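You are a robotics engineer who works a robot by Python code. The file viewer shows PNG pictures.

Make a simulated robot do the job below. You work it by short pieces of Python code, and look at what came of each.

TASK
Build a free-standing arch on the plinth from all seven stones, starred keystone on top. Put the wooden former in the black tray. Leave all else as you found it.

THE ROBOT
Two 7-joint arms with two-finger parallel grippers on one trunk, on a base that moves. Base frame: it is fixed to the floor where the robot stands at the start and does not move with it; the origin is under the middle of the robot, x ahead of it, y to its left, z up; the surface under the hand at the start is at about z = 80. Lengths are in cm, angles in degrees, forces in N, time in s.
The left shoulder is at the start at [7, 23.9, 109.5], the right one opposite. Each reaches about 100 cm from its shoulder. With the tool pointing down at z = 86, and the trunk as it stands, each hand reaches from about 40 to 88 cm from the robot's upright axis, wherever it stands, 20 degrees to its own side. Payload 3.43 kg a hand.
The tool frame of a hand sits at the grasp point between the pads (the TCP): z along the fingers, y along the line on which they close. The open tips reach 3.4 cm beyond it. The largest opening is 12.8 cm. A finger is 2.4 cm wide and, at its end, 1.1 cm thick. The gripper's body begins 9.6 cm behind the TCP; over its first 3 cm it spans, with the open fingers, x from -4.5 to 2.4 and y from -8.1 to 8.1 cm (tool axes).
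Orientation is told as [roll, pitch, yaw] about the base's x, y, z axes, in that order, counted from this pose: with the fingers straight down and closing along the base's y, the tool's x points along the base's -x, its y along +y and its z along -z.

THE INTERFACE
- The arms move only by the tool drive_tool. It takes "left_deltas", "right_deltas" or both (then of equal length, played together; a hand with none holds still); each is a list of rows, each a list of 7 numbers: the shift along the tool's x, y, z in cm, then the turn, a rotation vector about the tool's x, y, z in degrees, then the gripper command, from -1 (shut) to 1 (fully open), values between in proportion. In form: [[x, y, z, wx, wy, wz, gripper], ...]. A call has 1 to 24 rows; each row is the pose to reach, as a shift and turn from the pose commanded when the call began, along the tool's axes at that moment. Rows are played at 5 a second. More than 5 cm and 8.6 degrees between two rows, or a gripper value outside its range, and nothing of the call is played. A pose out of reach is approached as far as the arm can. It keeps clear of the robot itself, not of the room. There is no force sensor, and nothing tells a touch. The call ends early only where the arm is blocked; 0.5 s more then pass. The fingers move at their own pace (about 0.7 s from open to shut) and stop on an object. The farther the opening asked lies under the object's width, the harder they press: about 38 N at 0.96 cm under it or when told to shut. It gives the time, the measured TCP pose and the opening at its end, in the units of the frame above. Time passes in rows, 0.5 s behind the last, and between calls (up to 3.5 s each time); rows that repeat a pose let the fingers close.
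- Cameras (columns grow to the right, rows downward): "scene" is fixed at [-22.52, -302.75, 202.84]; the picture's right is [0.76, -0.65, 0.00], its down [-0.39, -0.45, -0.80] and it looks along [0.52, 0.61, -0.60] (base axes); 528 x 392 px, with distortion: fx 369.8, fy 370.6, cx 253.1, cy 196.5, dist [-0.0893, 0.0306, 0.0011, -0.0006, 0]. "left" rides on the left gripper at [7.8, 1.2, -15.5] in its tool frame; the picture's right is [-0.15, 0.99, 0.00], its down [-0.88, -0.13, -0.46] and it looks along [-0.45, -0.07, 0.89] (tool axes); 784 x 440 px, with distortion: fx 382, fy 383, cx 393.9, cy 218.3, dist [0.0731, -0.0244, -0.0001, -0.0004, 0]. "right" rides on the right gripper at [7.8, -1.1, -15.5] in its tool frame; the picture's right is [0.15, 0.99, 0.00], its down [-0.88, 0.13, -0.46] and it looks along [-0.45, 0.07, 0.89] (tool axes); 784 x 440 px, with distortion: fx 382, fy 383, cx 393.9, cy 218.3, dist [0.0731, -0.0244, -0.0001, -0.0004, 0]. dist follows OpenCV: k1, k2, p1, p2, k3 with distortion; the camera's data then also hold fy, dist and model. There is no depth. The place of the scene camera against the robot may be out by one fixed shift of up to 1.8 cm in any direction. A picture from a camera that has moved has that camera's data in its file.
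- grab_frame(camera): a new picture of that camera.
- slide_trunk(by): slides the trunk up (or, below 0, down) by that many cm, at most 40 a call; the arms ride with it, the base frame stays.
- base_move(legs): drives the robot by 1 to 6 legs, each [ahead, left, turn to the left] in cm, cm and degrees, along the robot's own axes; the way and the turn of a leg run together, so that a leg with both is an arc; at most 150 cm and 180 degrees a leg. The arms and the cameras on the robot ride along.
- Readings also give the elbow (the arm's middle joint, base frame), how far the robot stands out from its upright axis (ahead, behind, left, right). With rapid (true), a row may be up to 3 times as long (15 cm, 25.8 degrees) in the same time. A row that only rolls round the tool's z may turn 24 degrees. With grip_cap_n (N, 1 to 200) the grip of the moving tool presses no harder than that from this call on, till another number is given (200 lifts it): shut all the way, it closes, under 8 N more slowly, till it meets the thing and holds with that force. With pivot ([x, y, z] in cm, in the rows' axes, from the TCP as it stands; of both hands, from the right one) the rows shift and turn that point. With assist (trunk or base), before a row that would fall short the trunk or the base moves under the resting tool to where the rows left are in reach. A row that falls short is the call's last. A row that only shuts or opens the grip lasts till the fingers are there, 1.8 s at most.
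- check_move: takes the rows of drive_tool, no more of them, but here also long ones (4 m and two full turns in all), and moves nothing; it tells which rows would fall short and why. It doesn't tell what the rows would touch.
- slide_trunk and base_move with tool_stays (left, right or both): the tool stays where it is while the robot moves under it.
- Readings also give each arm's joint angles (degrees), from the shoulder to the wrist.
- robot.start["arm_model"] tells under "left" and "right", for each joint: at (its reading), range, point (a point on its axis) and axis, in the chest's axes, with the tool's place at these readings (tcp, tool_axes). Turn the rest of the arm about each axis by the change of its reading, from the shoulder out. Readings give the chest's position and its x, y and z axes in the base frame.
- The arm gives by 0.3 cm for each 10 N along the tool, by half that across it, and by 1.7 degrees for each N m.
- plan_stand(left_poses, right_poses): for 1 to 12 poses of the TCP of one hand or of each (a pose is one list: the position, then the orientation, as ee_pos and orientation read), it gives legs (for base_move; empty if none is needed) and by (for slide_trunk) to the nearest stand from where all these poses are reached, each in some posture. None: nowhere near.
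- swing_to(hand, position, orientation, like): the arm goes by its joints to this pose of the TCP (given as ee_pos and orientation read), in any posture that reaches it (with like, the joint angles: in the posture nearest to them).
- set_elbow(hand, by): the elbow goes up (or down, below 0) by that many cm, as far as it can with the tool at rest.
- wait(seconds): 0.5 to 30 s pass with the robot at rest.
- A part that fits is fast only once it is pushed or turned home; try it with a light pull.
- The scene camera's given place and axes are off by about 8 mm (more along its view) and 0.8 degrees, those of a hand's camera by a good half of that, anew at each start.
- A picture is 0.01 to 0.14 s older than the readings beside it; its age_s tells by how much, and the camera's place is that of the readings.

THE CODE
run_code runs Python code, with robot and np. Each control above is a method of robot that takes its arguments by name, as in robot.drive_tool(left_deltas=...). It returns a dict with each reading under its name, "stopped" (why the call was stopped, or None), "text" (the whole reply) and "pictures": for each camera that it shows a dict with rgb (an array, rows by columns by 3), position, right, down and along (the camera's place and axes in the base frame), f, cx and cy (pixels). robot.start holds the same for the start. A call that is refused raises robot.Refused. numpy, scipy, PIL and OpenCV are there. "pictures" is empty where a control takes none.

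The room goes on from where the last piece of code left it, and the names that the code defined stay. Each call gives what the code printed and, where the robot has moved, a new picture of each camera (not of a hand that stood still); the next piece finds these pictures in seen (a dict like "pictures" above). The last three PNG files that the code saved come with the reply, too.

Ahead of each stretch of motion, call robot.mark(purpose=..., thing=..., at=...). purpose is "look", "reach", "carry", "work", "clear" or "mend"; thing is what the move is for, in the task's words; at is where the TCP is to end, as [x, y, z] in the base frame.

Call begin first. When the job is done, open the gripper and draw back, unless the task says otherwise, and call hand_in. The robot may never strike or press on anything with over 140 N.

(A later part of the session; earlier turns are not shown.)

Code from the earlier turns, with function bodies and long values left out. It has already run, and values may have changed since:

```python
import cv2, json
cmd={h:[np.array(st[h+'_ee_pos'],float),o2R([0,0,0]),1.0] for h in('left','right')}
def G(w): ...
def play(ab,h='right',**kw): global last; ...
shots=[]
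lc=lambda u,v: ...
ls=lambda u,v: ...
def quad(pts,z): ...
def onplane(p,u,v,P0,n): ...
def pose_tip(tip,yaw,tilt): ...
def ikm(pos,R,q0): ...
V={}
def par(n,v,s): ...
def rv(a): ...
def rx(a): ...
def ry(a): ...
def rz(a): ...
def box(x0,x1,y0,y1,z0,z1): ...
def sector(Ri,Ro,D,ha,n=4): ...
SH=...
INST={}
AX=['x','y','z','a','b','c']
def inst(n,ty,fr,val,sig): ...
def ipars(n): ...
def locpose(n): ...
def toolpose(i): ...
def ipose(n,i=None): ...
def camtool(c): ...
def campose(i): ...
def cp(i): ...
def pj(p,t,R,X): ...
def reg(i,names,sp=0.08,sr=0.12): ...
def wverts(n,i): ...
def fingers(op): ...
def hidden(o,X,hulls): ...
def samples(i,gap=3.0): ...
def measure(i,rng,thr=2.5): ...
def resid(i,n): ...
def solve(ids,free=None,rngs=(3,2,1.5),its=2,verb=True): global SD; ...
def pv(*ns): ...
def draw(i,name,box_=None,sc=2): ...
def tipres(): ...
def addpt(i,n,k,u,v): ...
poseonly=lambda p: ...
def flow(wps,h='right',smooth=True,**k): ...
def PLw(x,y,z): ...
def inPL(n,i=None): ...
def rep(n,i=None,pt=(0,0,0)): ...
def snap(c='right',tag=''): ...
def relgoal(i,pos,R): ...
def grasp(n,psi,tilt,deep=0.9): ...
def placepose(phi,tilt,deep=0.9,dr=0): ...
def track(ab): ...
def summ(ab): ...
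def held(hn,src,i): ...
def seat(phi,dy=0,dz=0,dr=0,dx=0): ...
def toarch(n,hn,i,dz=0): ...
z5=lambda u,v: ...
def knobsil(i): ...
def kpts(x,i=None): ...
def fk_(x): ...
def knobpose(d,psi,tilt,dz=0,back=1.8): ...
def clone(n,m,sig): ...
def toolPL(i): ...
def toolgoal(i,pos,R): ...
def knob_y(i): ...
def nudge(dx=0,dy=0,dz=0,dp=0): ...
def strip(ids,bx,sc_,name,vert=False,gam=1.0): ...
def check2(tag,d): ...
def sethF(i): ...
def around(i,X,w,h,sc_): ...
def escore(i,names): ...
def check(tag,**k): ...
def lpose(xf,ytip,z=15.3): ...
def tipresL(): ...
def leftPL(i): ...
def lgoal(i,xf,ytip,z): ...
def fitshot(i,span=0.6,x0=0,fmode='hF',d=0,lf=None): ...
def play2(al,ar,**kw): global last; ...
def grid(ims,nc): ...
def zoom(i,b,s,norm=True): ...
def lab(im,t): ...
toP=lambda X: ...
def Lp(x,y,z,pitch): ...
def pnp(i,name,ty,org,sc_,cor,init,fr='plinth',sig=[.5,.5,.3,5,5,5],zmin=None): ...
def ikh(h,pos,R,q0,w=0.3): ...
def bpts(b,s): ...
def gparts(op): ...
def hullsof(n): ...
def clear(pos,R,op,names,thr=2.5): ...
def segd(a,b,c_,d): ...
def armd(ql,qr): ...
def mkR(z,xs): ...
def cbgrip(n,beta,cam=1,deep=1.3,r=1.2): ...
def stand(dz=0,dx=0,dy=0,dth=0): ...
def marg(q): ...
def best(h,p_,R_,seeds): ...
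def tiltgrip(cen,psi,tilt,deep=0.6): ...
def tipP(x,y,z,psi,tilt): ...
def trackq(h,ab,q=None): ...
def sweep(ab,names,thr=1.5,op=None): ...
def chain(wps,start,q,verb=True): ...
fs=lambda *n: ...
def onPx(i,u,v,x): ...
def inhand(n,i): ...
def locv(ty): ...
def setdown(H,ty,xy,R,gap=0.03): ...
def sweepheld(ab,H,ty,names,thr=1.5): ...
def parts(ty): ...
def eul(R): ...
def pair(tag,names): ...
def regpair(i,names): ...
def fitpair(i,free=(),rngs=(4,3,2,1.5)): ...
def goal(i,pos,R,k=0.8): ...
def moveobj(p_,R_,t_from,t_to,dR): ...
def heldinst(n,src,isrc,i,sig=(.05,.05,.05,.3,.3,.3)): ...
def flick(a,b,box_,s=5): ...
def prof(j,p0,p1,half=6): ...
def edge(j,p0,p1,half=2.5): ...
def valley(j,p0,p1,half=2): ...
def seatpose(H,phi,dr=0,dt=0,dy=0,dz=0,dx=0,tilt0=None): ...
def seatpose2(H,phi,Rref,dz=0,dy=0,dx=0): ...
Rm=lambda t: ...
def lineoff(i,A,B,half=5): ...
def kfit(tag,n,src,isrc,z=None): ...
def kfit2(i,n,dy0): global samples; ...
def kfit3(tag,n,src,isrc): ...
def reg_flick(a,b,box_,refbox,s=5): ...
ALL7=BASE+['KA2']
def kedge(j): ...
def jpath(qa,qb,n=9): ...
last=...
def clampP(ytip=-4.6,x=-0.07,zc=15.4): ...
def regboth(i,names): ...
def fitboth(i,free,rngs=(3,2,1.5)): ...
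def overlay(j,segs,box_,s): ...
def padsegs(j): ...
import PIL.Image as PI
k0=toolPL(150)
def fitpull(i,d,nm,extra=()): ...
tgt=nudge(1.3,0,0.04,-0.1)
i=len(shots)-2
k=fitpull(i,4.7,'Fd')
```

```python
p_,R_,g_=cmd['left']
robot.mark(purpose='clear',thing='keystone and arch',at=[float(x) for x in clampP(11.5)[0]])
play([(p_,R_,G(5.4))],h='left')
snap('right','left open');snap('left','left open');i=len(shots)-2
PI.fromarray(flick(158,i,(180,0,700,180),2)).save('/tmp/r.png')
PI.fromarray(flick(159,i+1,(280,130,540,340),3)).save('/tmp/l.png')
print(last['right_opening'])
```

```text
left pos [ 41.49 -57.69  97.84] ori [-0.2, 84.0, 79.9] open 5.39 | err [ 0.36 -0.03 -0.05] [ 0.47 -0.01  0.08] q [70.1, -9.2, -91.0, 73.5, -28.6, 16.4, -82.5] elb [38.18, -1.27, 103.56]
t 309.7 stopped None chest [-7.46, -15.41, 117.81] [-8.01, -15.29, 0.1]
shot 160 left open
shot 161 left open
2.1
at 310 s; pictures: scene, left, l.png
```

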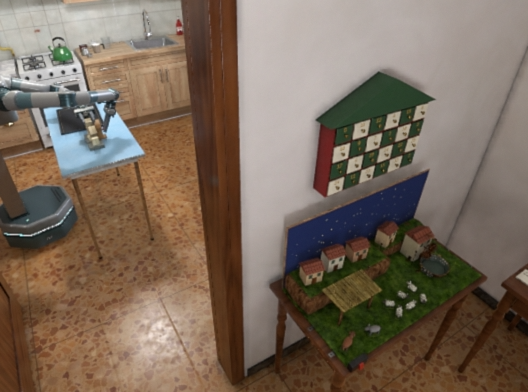

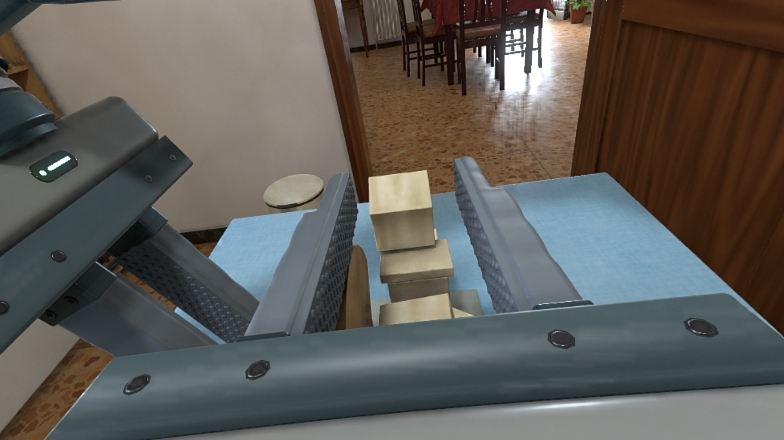

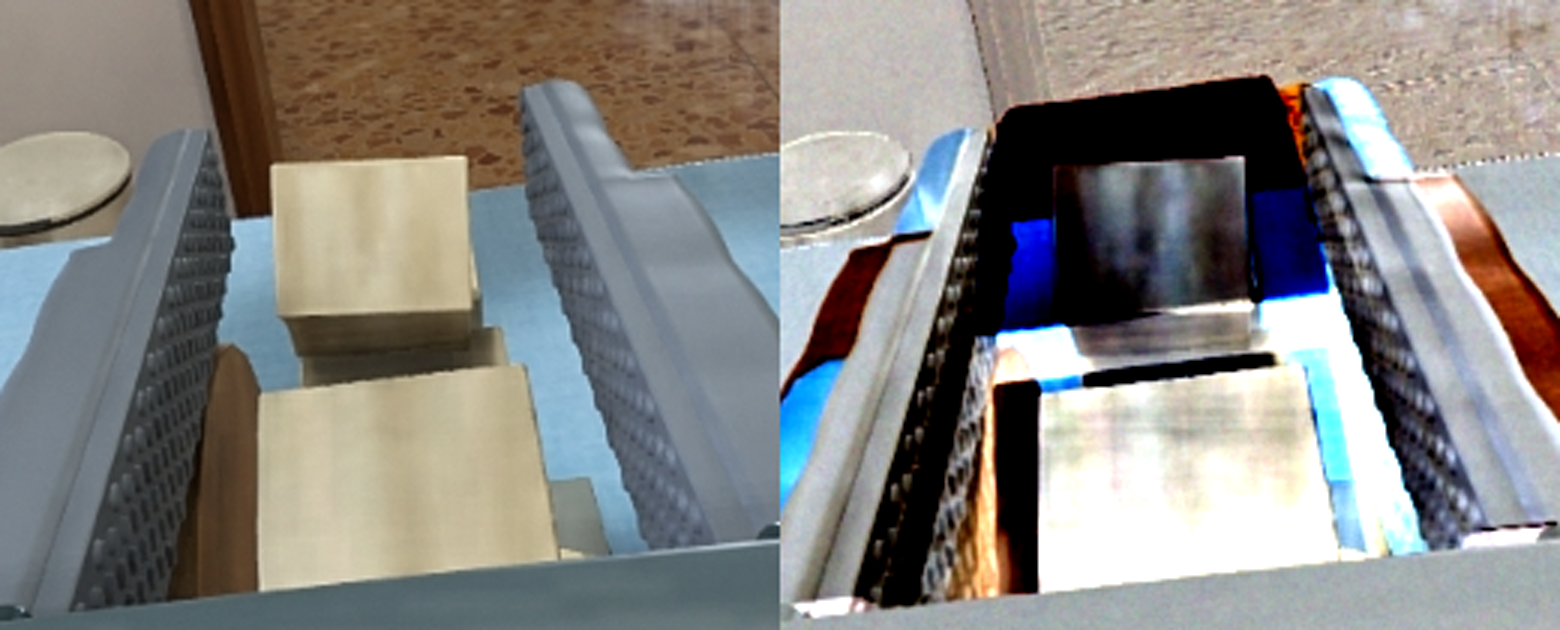

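```python
PI.fromarray(shots[160]['p']['rgb']).resize((1568,880),PI.BICUBIC).save('/tmp/r0.png')
snap('right','after');snap('left','after');i=len(shots)-2
PI.fromarray(shots[i]['p']['rgb']).resize((1568,880),PI.BICUBIC).save('/tmp/r.png');PI.fromarray(shots[i+1]['p']['rgb']).resize((1568,880),PI.BICUBIC).save('/tmp/l.png')
print(shots[160]['p'].get('age_s'),shots[161]['p'].get('age_s'))
```

```text
shot 162 after
shot 163 after
0.039 0.032
at 312 s; pictures: r0.png, r.png, l.png
```

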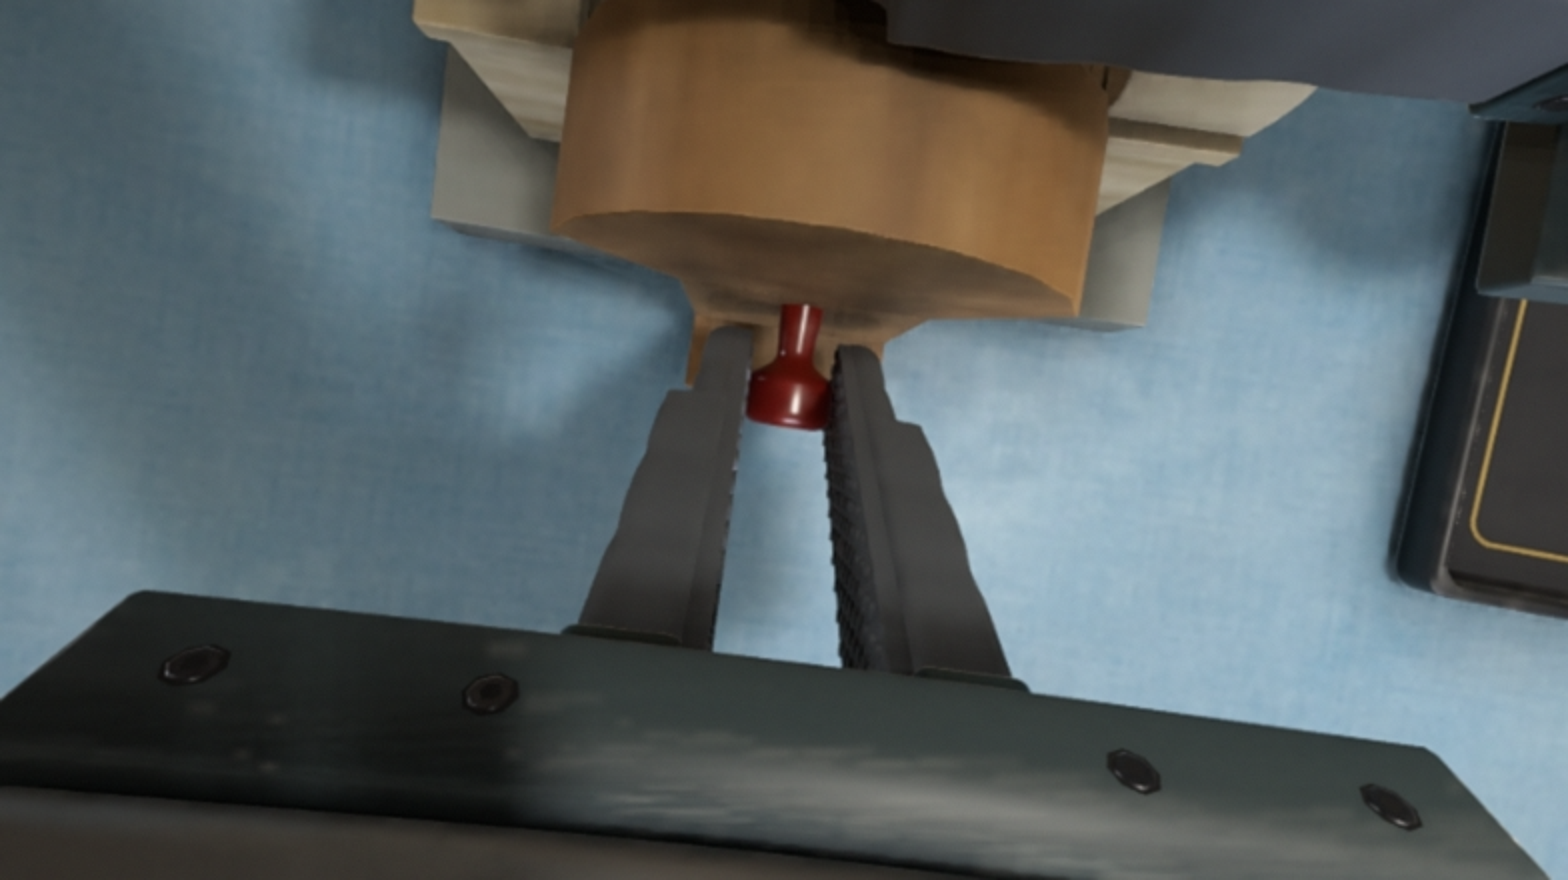

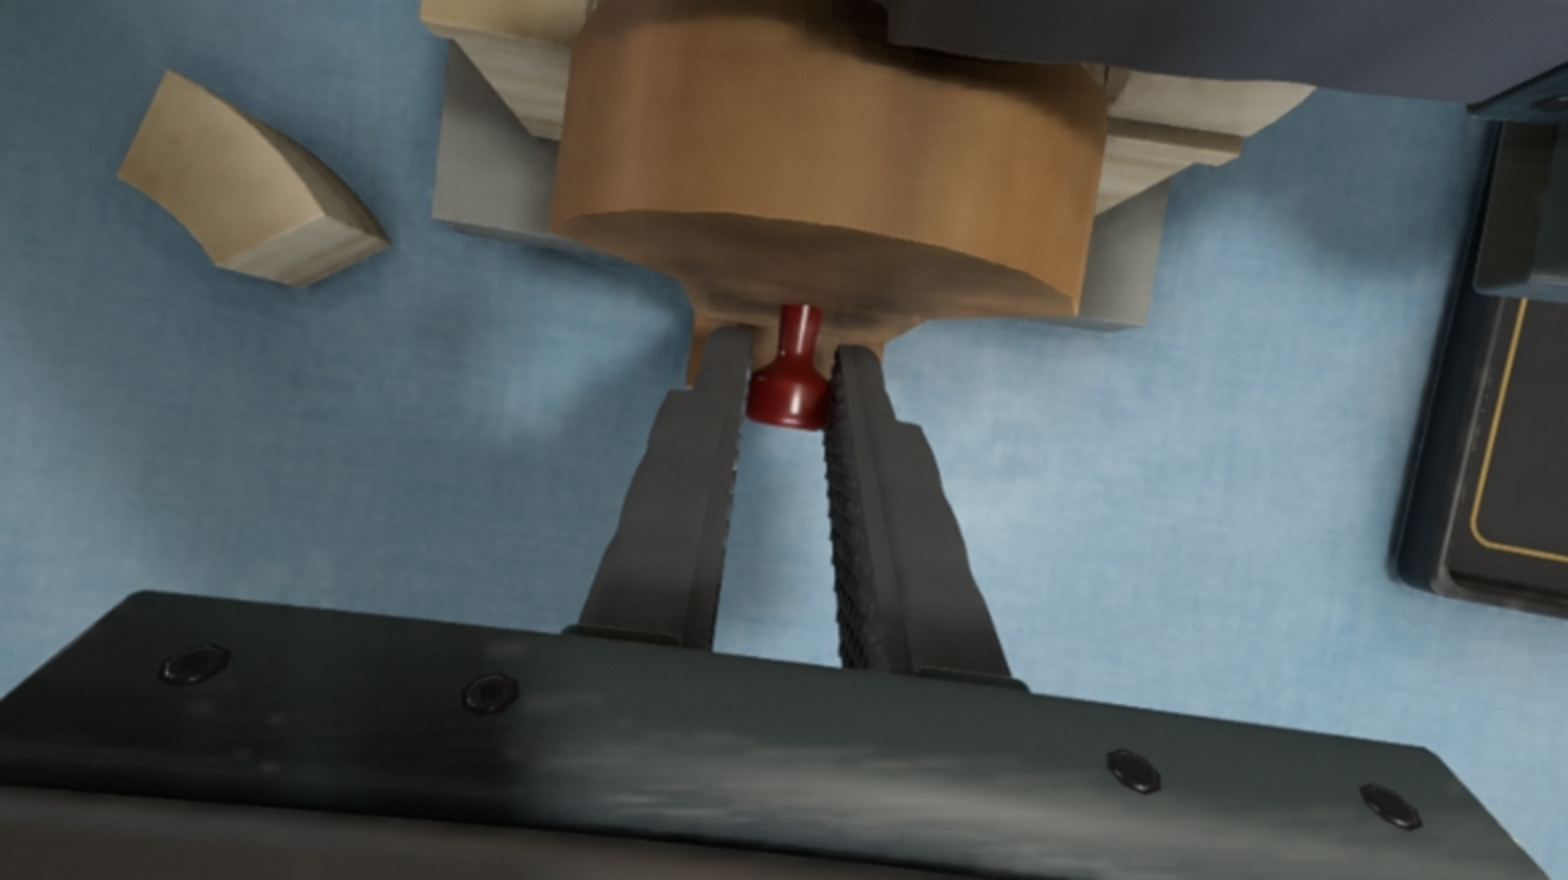

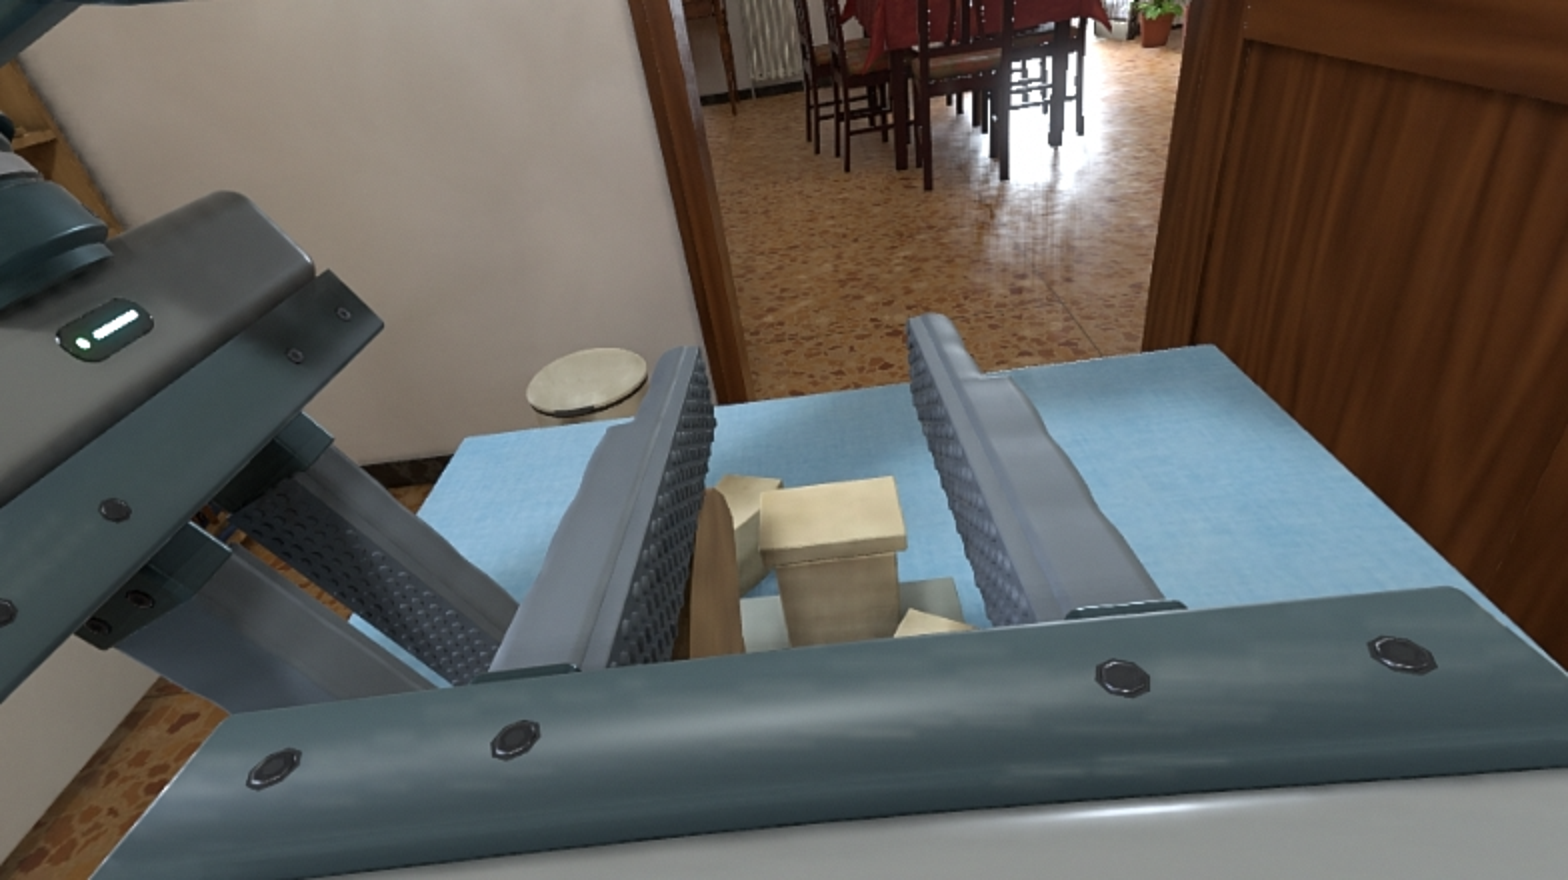

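```python
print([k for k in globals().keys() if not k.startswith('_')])
print(SH.keys())
for k in SH:
    if not k.startswith('rf') and k!='lfix':
        print(k,type(SH[k]),SH[k])
pv(*ALL7)
```

```text
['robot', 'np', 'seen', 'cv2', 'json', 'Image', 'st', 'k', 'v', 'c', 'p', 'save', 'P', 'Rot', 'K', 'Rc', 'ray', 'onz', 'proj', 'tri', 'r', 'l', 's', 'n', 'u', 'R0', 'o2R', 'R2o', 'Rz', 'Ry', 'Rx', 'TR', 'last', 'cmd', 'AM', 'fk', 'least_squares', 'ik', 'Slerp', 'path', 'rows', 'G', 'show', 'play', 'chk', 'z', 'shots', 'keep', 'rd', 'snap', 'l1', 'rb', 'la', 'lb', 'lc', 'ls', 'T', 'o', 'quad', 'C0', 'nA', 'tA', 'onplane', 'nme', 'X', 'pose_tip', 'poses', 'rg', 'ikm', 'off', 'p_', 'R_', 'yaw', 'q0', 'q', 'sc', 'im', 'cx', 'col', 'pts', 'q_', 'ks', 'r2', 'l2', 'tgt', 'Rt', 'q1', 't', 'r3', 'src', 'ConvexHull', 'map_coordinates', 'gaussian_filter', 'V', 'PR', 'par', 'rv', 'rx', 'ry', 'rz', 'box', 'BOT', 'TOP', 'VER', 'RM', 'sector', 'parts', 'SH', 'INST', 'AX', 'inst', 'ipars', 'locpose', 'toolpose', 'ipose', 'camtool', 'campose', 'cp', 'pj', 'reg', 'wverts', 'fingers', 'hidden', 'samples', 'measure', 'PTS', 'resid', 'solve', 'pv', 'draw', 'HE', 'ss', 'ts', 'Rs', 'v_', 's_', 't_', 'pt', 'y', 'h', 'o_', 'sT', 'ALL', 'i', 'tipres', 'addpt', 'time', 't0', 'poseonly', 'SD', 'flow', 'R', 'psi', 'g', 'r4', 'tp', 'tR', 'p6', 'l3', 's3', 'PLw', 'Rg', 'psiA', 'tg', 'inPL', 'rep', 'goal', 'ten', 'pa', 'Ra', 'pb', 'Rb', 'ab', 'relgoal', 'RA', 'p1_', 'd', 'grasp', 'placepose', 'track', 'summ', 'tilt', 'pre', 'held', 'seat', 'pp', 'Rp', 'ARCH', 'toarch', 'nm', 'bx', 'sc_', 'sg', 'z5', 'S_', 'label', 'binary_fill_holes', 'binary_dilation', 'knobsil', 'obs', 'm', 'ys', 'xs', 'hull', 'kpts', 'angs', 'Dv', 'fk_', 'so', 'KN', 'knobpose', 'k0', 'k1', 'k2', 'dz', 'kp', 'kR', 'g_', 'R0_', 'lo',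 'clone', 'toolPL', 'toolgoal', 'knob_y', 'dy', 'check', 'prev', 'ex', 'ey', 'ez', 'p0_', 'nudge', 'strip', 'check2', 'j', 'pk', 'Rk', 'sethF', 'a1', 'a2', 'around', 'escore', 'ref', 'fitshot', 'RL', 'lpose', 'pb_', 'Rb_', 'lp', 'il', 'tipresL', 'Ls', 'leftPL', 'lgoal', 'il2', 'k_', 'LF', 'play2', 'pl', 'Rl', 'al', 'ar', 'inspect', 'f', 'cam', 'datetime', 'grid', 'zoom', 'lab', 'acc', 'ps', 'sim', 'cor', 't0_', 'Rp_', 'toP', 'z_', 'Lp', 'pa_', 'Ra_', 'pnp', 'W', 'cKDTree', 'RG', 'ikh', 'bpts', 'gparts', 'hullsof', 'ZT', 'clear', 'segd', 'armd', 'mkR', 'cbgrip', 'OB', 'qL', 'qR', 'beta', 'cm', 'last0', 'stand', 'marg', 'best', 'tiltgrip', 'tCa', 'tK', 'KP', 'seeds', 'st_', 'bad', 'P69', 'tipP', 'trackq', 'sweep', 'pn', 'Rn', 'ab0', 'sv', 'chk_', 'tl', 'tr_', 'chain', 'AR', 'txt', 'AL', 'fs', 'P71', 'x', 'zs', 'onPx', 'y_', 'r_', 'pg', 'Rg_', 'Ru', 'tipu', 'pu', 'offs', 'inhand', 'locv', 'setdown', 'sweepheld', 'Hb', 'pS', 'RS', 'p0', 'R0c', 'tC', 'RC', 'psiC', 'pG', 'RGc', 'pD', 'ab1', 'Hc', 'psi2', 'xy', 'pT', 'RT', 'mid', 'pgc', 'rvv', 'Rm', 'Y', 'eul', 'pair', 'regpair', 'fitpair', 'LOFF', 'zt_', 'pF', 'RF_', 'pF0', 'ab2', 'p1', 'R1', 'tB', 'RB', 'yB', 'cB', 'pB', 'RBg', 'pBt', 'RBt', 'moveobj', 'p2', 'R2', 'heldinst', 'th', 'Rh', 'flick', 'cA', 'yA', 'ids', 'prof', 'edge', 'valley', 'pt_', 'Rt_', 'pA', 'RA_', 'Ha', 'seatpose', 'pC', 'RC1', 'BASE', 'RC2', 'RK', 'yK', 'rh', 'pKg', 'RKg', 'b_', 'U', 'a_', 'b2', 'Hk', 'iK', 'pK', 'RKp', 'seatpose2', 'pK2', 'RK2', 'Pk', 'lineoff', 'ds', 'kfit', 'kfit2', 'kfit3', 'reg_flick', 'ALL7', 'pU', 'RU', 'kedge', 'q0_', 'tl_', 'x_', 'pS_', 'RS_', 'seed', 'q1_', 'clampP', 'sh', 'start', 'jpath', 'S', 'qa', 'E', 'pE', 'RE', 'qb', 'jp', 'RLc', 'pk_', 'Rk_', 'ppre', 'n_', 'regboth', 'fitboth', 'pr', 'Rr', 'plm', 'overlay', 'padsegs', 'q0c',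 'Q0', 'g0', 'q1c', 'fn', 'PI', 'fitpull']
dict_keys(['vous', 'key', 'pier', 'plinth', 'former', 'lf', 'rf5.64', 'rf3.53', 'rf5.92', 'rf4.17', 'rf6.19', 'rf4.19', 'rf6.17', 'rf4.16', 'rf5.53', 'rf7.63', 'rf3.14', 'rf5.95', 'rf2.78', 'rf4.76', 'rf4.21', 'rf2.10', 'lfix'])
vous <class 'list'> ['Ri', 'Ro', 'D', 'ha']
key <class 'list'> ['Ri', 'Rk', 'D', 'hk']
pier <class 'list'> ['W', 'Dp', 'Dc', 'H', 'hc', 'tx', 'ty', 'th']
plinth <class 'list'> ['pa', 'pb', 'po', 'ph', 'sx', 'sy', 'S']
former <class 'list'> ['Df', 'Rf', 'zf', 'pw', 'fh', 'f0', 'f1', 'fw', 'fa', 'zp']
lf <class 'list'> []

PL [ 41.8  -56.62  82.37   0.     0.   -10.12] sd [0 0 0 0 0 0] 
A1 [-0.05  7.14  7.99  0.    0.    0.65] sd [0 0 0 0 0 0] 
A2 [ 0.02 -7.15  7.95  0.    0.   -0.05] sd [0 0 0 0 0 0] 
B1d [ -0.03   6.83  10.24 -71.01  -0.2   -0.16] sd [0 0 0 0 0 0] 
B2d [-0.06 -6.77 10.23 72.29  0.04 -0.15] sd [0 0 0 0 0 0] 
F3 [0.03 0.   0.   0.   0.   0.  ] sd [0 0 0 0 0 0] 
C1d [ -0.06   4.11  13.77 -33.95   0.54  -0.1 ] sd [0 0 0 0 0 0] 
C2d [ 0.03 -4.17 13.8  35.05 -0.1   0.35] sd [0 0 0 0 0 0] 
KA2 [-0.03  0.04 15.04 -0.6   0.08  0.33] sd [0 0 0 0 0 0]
at 312 s; pictures: none, as the robot has not moved
```

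```python
for j,nm in((2,'a'),(3,'b'),(4,'c')):
    PI.fromarray(shots[j]['p']['rgb']).resize((1568,880),PI.BICUBIC).save('/tmp/%s.png'%nm)
```

```text
at 312 s; pictures: a.png, b.png, c.png
```

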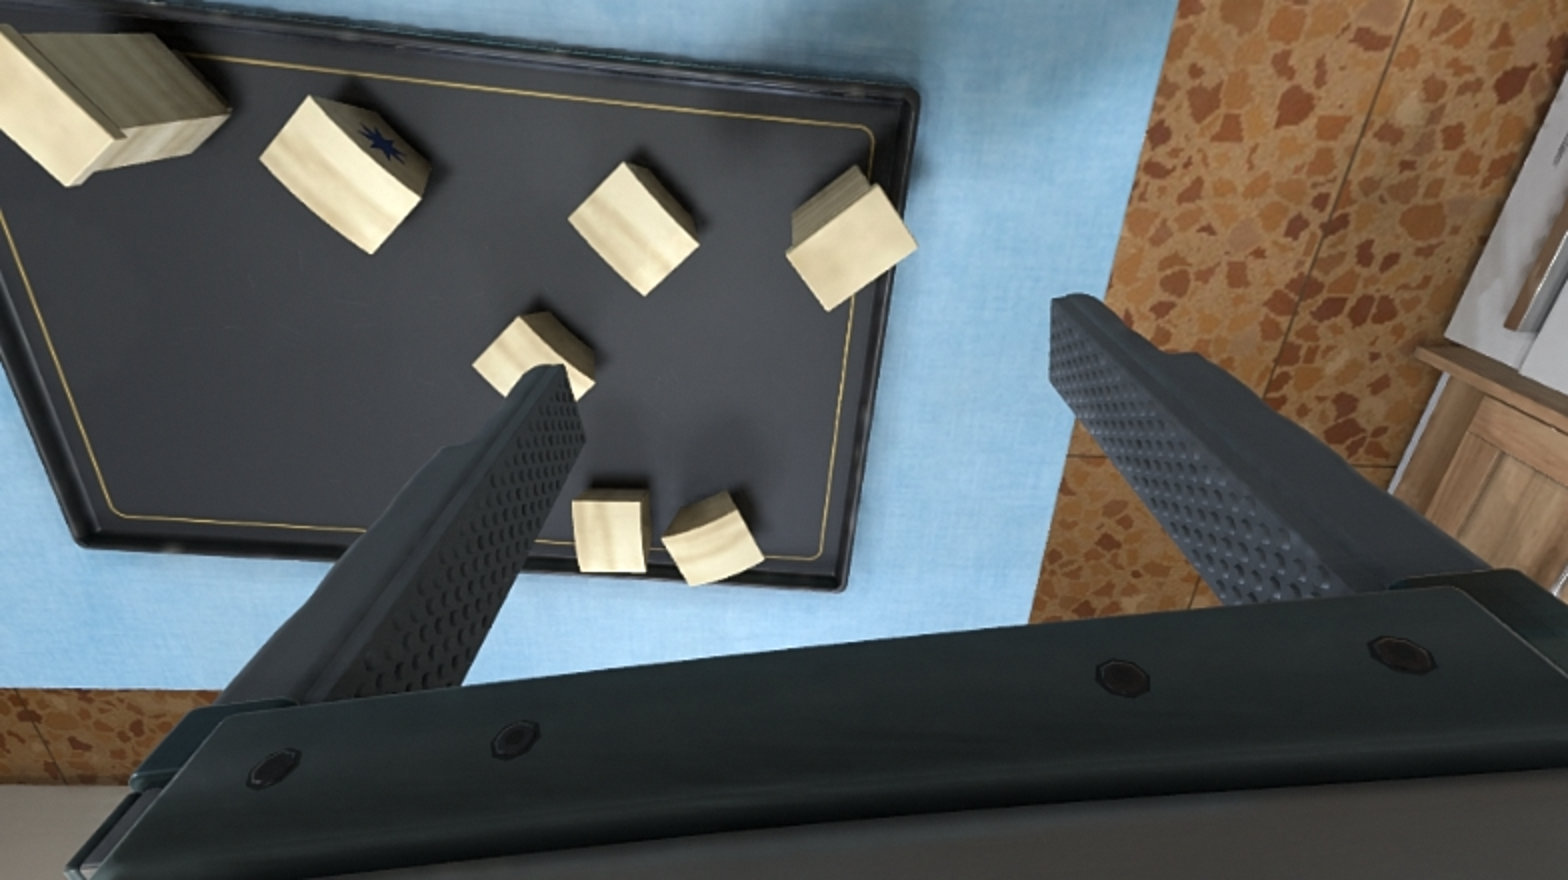

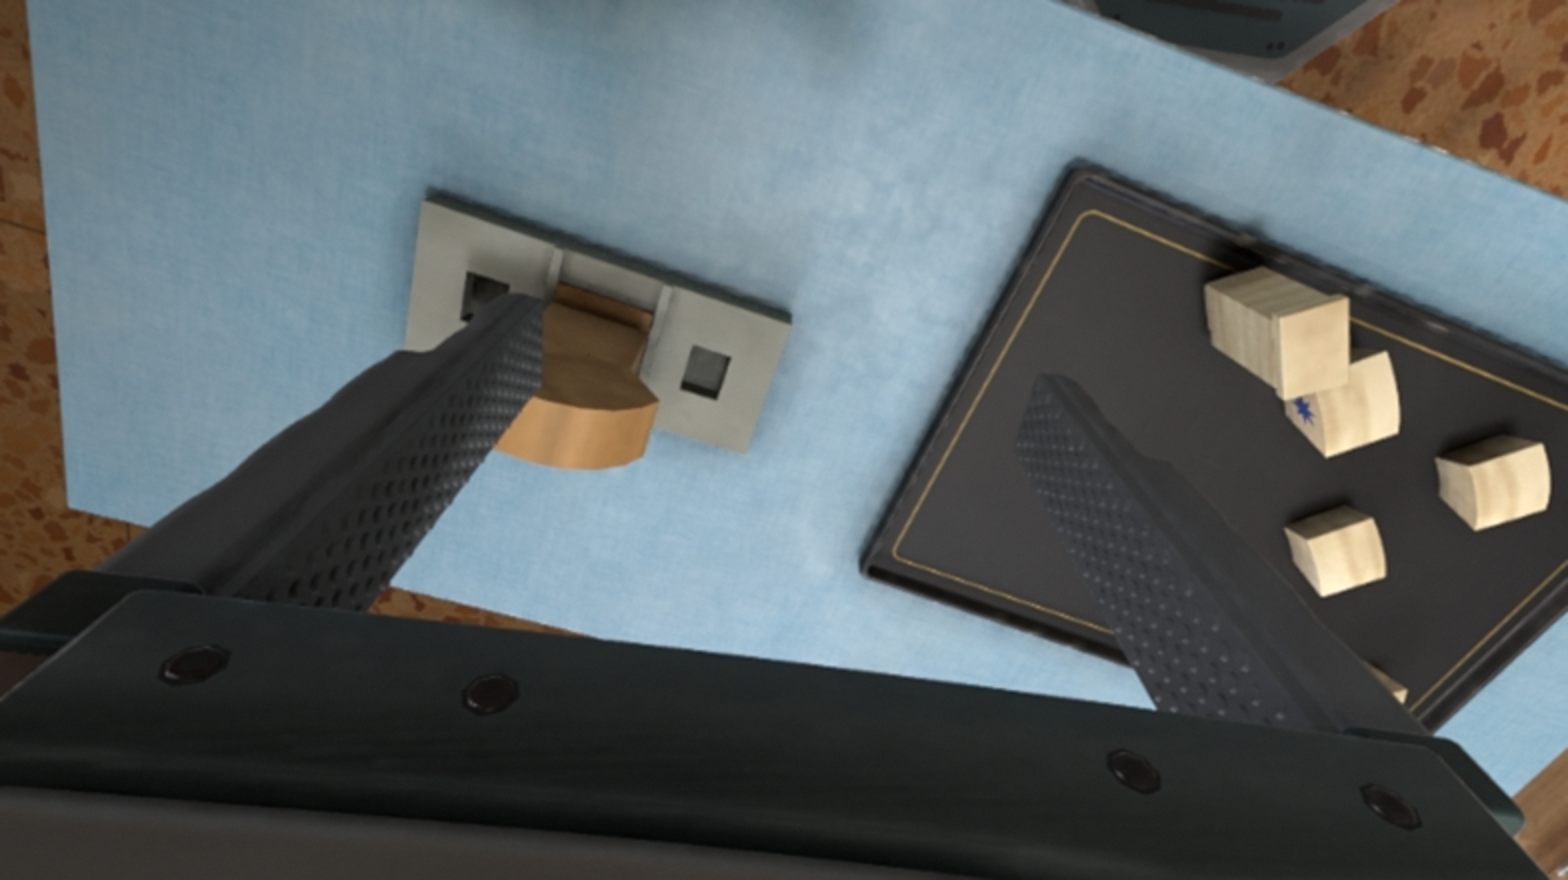

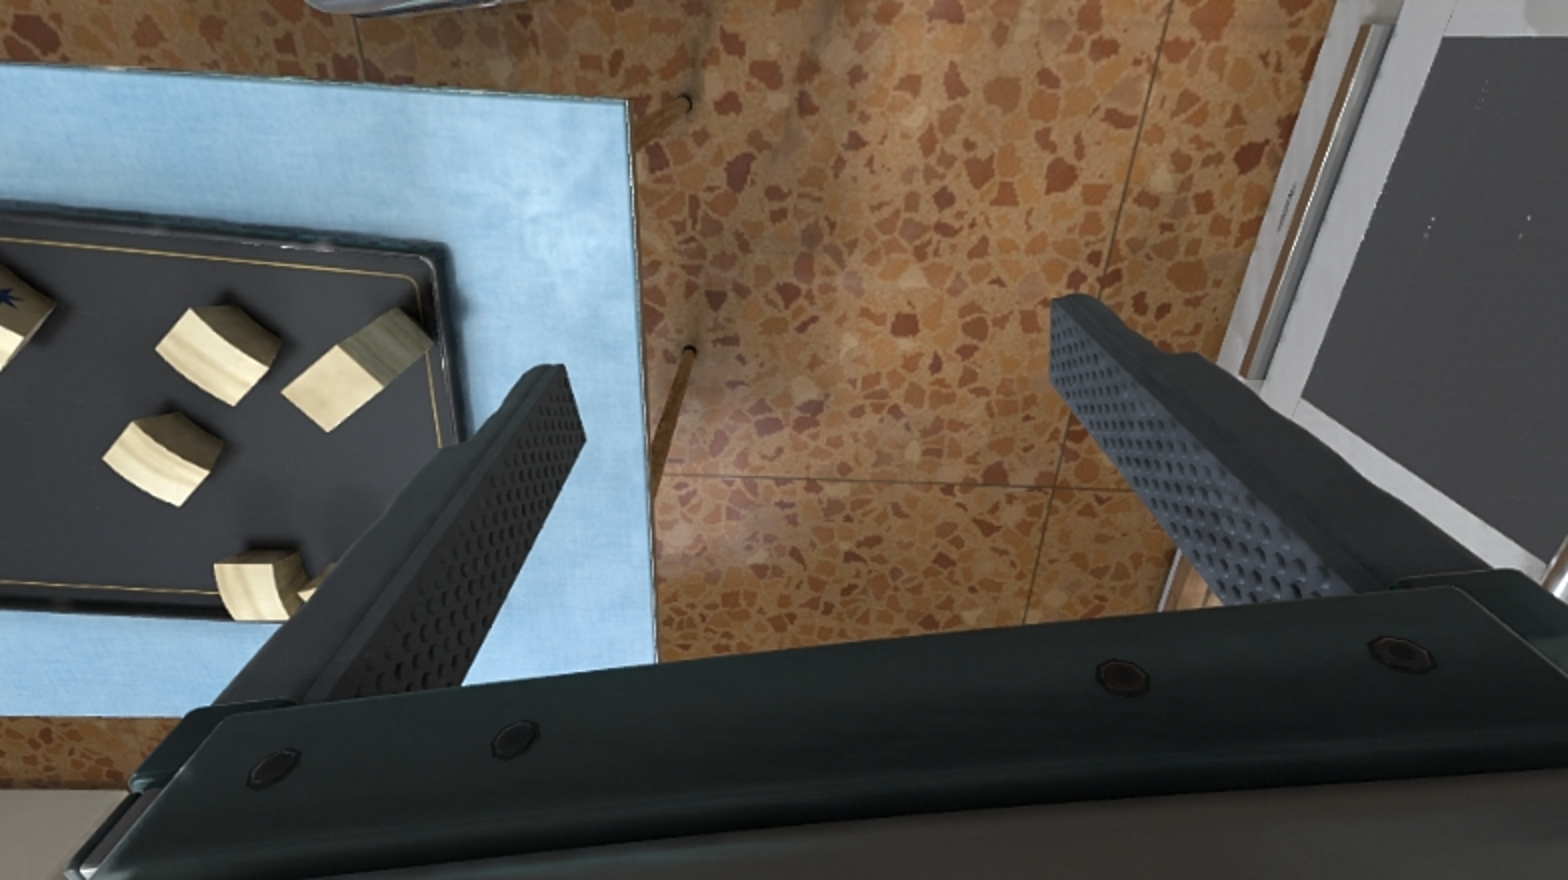

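```python
for n,I in INST.items():
    if I['fr']=='plinth' and I['ty'] in('vous','key','pier'):
        used=[j for j,s in enumerate(shots) if n in s.get('inst',[])]
        print('%-6s'%n,np.array([V[n+'.'+k] for k in AX]).round(2),(used[0],used[-1]) if used else '')
print(seen.keys())
PI.fromarray(zoom(161,(330,150,510,340),5,False)).save('/tmp/a.png')
if 'left' in seen:
    fall2=seen['left'];PI.fromarray(cv2.resize(seen['left']['rgb'][150:340,330:510],None,fx=5,fy=5,interpolation=cv2.INTER_CUBIC)).save('/tmp/b.png')
PI.fromarray(np.vstack([flick(158,160,(190,0,330,120),6),flick(158,162,(190,0,330,120),6)])).save('/tmp/c.png')
```

```text
A1     [-0.05  7.14  7.99  0.    0.    0.65] (14, 158)
A2     [ 0.02 -7.15  7.95  0.    0.   -0.05] (19, 158)
B1     [ -0.07   6.79  10.19 -71.87  -0.01   0.15] (22, 65)
B2     [ 0.05 -6.74 10.2  71.97 -0.01 -0.25] (27, 65)
C2     [ 0.01 -4.17 13.79 36.65  0.27 -0.14] (33, 42)
C1     [ -0.07   4.1   13.75 -35.98   0.07  -0.01] (38, 42)
KA     [-0.1   0.04 14.93  0.05  0.08 -0.23] (43, 47)
C1s    [ -0.07   4.16  13.62 -35.51   0.2   -0.48] (43, 47)
C2s    [ 0.01 -4.19 13.64 34.95  0.03  0.3 ] (43, 47)
B1_48  [ -0.04   6.79  10.18 -71.89   0.17  -0.18] (48, 48)
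B2_48  [ 0.08 -6.78 10.27 72.49 -0.08  0.06] (48, 48)
C1s_48 [  0.     4.19  13.68 -34.9   -0.02  -0.99] (48, 48)
C2s_48 [ 0.07 -4.2  13.76 34.34  0.2   0.63] (48, 48)
KA_48  [-0.05  0.01 14.95 -0.3   0.17 -0.12] (48, 48)
B1_49  [ -0.05   6.81  10.2  -72.01   0.17  -0.01] (49, 49)
B2_49  [ 0.17 -6.82 10.27 72.54  1.43 -2.04] (49, 49)
C1s_49 [  0.27   4.2   13.7  -34.53   0.13  -0.73] (49, 49)
C2s_49 [ 0.31 -4.21 13.84 34.09  0.39  0.33] (49, 49)
KA_49  [ 0.24 -0.01 15.02 -0.32  0.25 -0.18] (49, 49)
C1s_50 [  0.34   4.19  13.66 -34.54  -0.07  -0.43] (50, 50)
C2s_50 [ 0.44 -4.21 13.87 34.23  0.38  0.28] (50, 50)
KA_50  [ 0.36 -0.03 14.99 -0.22  0.11 -0.09] (50, 50)
C1s_51 [  0.35   4.21  13.65 -34.88   0.03  -0.3 ] (51, 51)
C2s_51 [ 0.44 -4.22 13.89 34.45  0.33  0.29] (51, 51)
KA_51  [ 0.35 -0.05 15.   -0.25  0.03 -0.05] (51, 51)
C1s_52 [  0.37   4.23  13.64 -35.26   0.23  -0.66] (52, 52)
C2s_52 [ 0.44 -4.22 13.9  34.68  0.35  0.12] (52, 52)
KA_52  [ 0.34 -0.06 14.99 -0.49  0.05 -0.29] (52, 52)
C1s_53 [  0.37   4.24  13.64 -35.38   0.23  -0.65] (53, 53)
C2s_53 [ 0.44 -4.22 13.9  34.82  0.41  0.24] (53, 53)
KA_53  [ 0.34 -0.06 15.   -0.66  0.07 -0.23] (53, 53)
C1s_54 [  0.42   4.25  13.62 -35.71   0.49  -0.98] (54, 54)
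C2s_54 [ 0.49 -4.22 13.91 34.99  0.32  0.38] (54, 54)
KA_54  [ 0.37 -0.04 14.98 -0.8   0.12 -0.46] (54, 54)
C1s_55 [  0.4    4.25  13.63 -35.66   0.42  -0.58] (55, 55)
C2s_55 [ 0.46 -4.19 13.96 34.84  0.29  0.06] (55, 55)
KA_55  [ 0.37 -0.05 14.99 -0.7   0.03 -0.5 ] (55, 55)
C1s_56 [  0.4    4.23  13.66 -35.59   0.36  -0.4 ] (56, 56)
C2s_56 [ 0.47 -4.19 13.96 34.86  0.44  0.03] (56, 56)
KA_56  [ 0.37 -0.05 14.98 -0.79  0.04 -0.31] (56, 56)
C1s_57 [ -0.06   4.17  13.69 -34.59  -0.3   -0.81] (57, 57)
C2s_57 [-0.01 -4.24 13.8  34.69 -0.7   0.83] (57, 57)
KA_57  [-0.12 -0.01 14.97 -0.7  -0.25 -0.2 ] (57, 57)
C1s_58 [  0.34   4.2   13.66 -34.73   0.04  -0.57] (58, 58)
C2s_58 [ 0.37 -4.19 13.7  34.74  0.39  0.06] (58, 58)
KA_58  [ 0.32 -0.01 14.97 -0.51  0.22 -0.11] (58, 58)
C1s_59 [  0.06   4.22  13.64 -34.92  -0.22  -0.46] (59, 61)
C2s_59 [ 0.05 -4.17 13.75 34.53  0.31  0.06] (59, 61)
KA_59  [-0.04  0.   14.95 -0.4  -0.02 -0.02] (59, 61)
C1s_62 [  0.05   4.17  13.66 -34.07  -0.3   -0.59] (62, 62)
C2s_62 [ 0.09 -4.24 13.8  34.72 -0.03  0.16] (62, 62)
KA_62  [-0.06  0.05 14.95 -0.42  0.37 -0.15] (62, 62)
C1s_63 [  0.03   4.19  13.65 -34.82  -0.28   0.88] (63, 63)
C2s_63 [ 0.1  -4.23 13.82 34.59 -0.37  0.21] (63, 63)
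KA_63  [-0.06  0.02 14.96 -0.39  0.35 -0.11] (63, 63)
C1s_64 [  0.03   4.2   13.66 -34.78  -0.3   -0.24] (64, 64)
C2s_64 [ 0.09 -4.23 13.81 34.59 -0.22  0.17] (64, 64)
KA_64  [-0.06  0.01 14.95 -0.27  0.34  0.07] (64, 64)
C1s_65 [  0.73   4.19  13.68 -34.92  -0.05  -0.53] (65, 65)
C2s_65 [-0.01 -4.21 13.78 34.25  0.39  1.74] (65, 65)
KA_65  [-0.07  0.01 14.99 -0.24  0.39  0.24] (65, 65)
B1t    [  0.02   7.26  10.18 -72.     0.    -7.15] (68, 94)
B2t    [ 0.28 -7.73 10.19 72.21 -0.07 14.56] (67, 86)
Kf     [-17.74  -5.55  -0.21  72.31  -0.02  51.46] (69, 124)
Ca     [-11.99  -0.81  -0.77 184.69  -0.15 144.3 ] (69, 77)
Cb     [  -2.73    0.61    2.44  -14.18 -111.5     4.51] (69, 69)
Cb2    [  -2.54    0.66    2.57  -18.02 -104.91    8.09] (70, 71)
Cb3    [  -2.53    0.49    2.58  -18.98 -104.71   10.77] (72, 72)
CbT    [ -10.25  -18.01   -0.42    0.05    0.53 -110.01] (77, 114)
Ca2    [-11.94  -0.73  -0.79 185.27  -1.06 144.16] (78, 78)
CaT    [-19.6  -17.03  -0.21 -71.59   0.16  -5.93] (81, 104)
B2a    [ 0.08 -6.99 10.38 72.53  0.37 -0.28] (87, 88)
B2b    [ 0.14 -6.74 10.22 72.64  0.3  -0.11] (89, 90)
B2c    [ 0.   -6.72 10.25 72.6   0.37 -0.19] (91, 92)
B2d    [-0.06 -6.77 10.23 72.29  0.04 -0.15] (93, 158)
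B1a    [  0.04   7.06  10.3  -72.73   0.26  -0.02] (95, 96)
B1b    [ -0.01   6.59  10.05 -72.32   0.21  -0.46] (97, 101)
B1d    [ -0.03   6.83  10.24 -71.01  -0.2   -0.16] (103, 158)
Ca3    [-19.54 -17.13  -0.22 -72.33   0.3   -6.36] (105, 106)
C1a    [ -0.04   4.02  14.93 -35.91  -0.31   0.07] (107, 108)
C1b    [  0.16   4.06  13.99 -36.12  -0.48   0.02] (109, 110)
C1c    [ -0.03   4.06  13.88 -36.31  -0.58   0.22] (111, 112)
C1d    [ -0.06   4.11  13.77 -33.95   0.54  -0.1 ] (113, 158)
Cb4    [ -10.28  -17.92   -0.45    0.06   -0.05 -110.  ] (115, 116)
C2a    [   0.1    -4.24   14.78  -35.83    0.08 -180.03] (117, 118)
C2b    [ -0.19  -4.13  13.87 -35.7    0.18 179.93] (119, 120)
C2c    [  0.01  -4.1   13.82 -35.44   0.2  179.88] (121, 122)
C2d    [ 0.03 -4.17 13.8  35.05 -0.1   0.35] (123, 158)
Kg     [-17.72  -5.54  -0.2   72.22   0.26  52.41] (125, 126)
Ka     [  0.05  -0.23  18.2    0.34  -0.45 180.49] (127, 128)
Kb     [  0.05   0.01  16.05   0.38  -0.57 179.93] (129, 130)
Kc     [ -0.05  -0.07  15.57   0.34  -0.69 180.01] (131, 132)
Kd     [ -0.1    0.01  15.36   0.46  -0.64 180.05] (133, 134)
Ke     [  -0.14    0.01   15.24    0.42   -0.69 -180.  ] (135, 136)
KA2    [-0.03  0.04 15.04 -0.6   0.08  0.33] (137, 158)
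dict_keys(['scene', 'right', 'left'])
at 312 s; pictures: a.png, b.png, c.png
```

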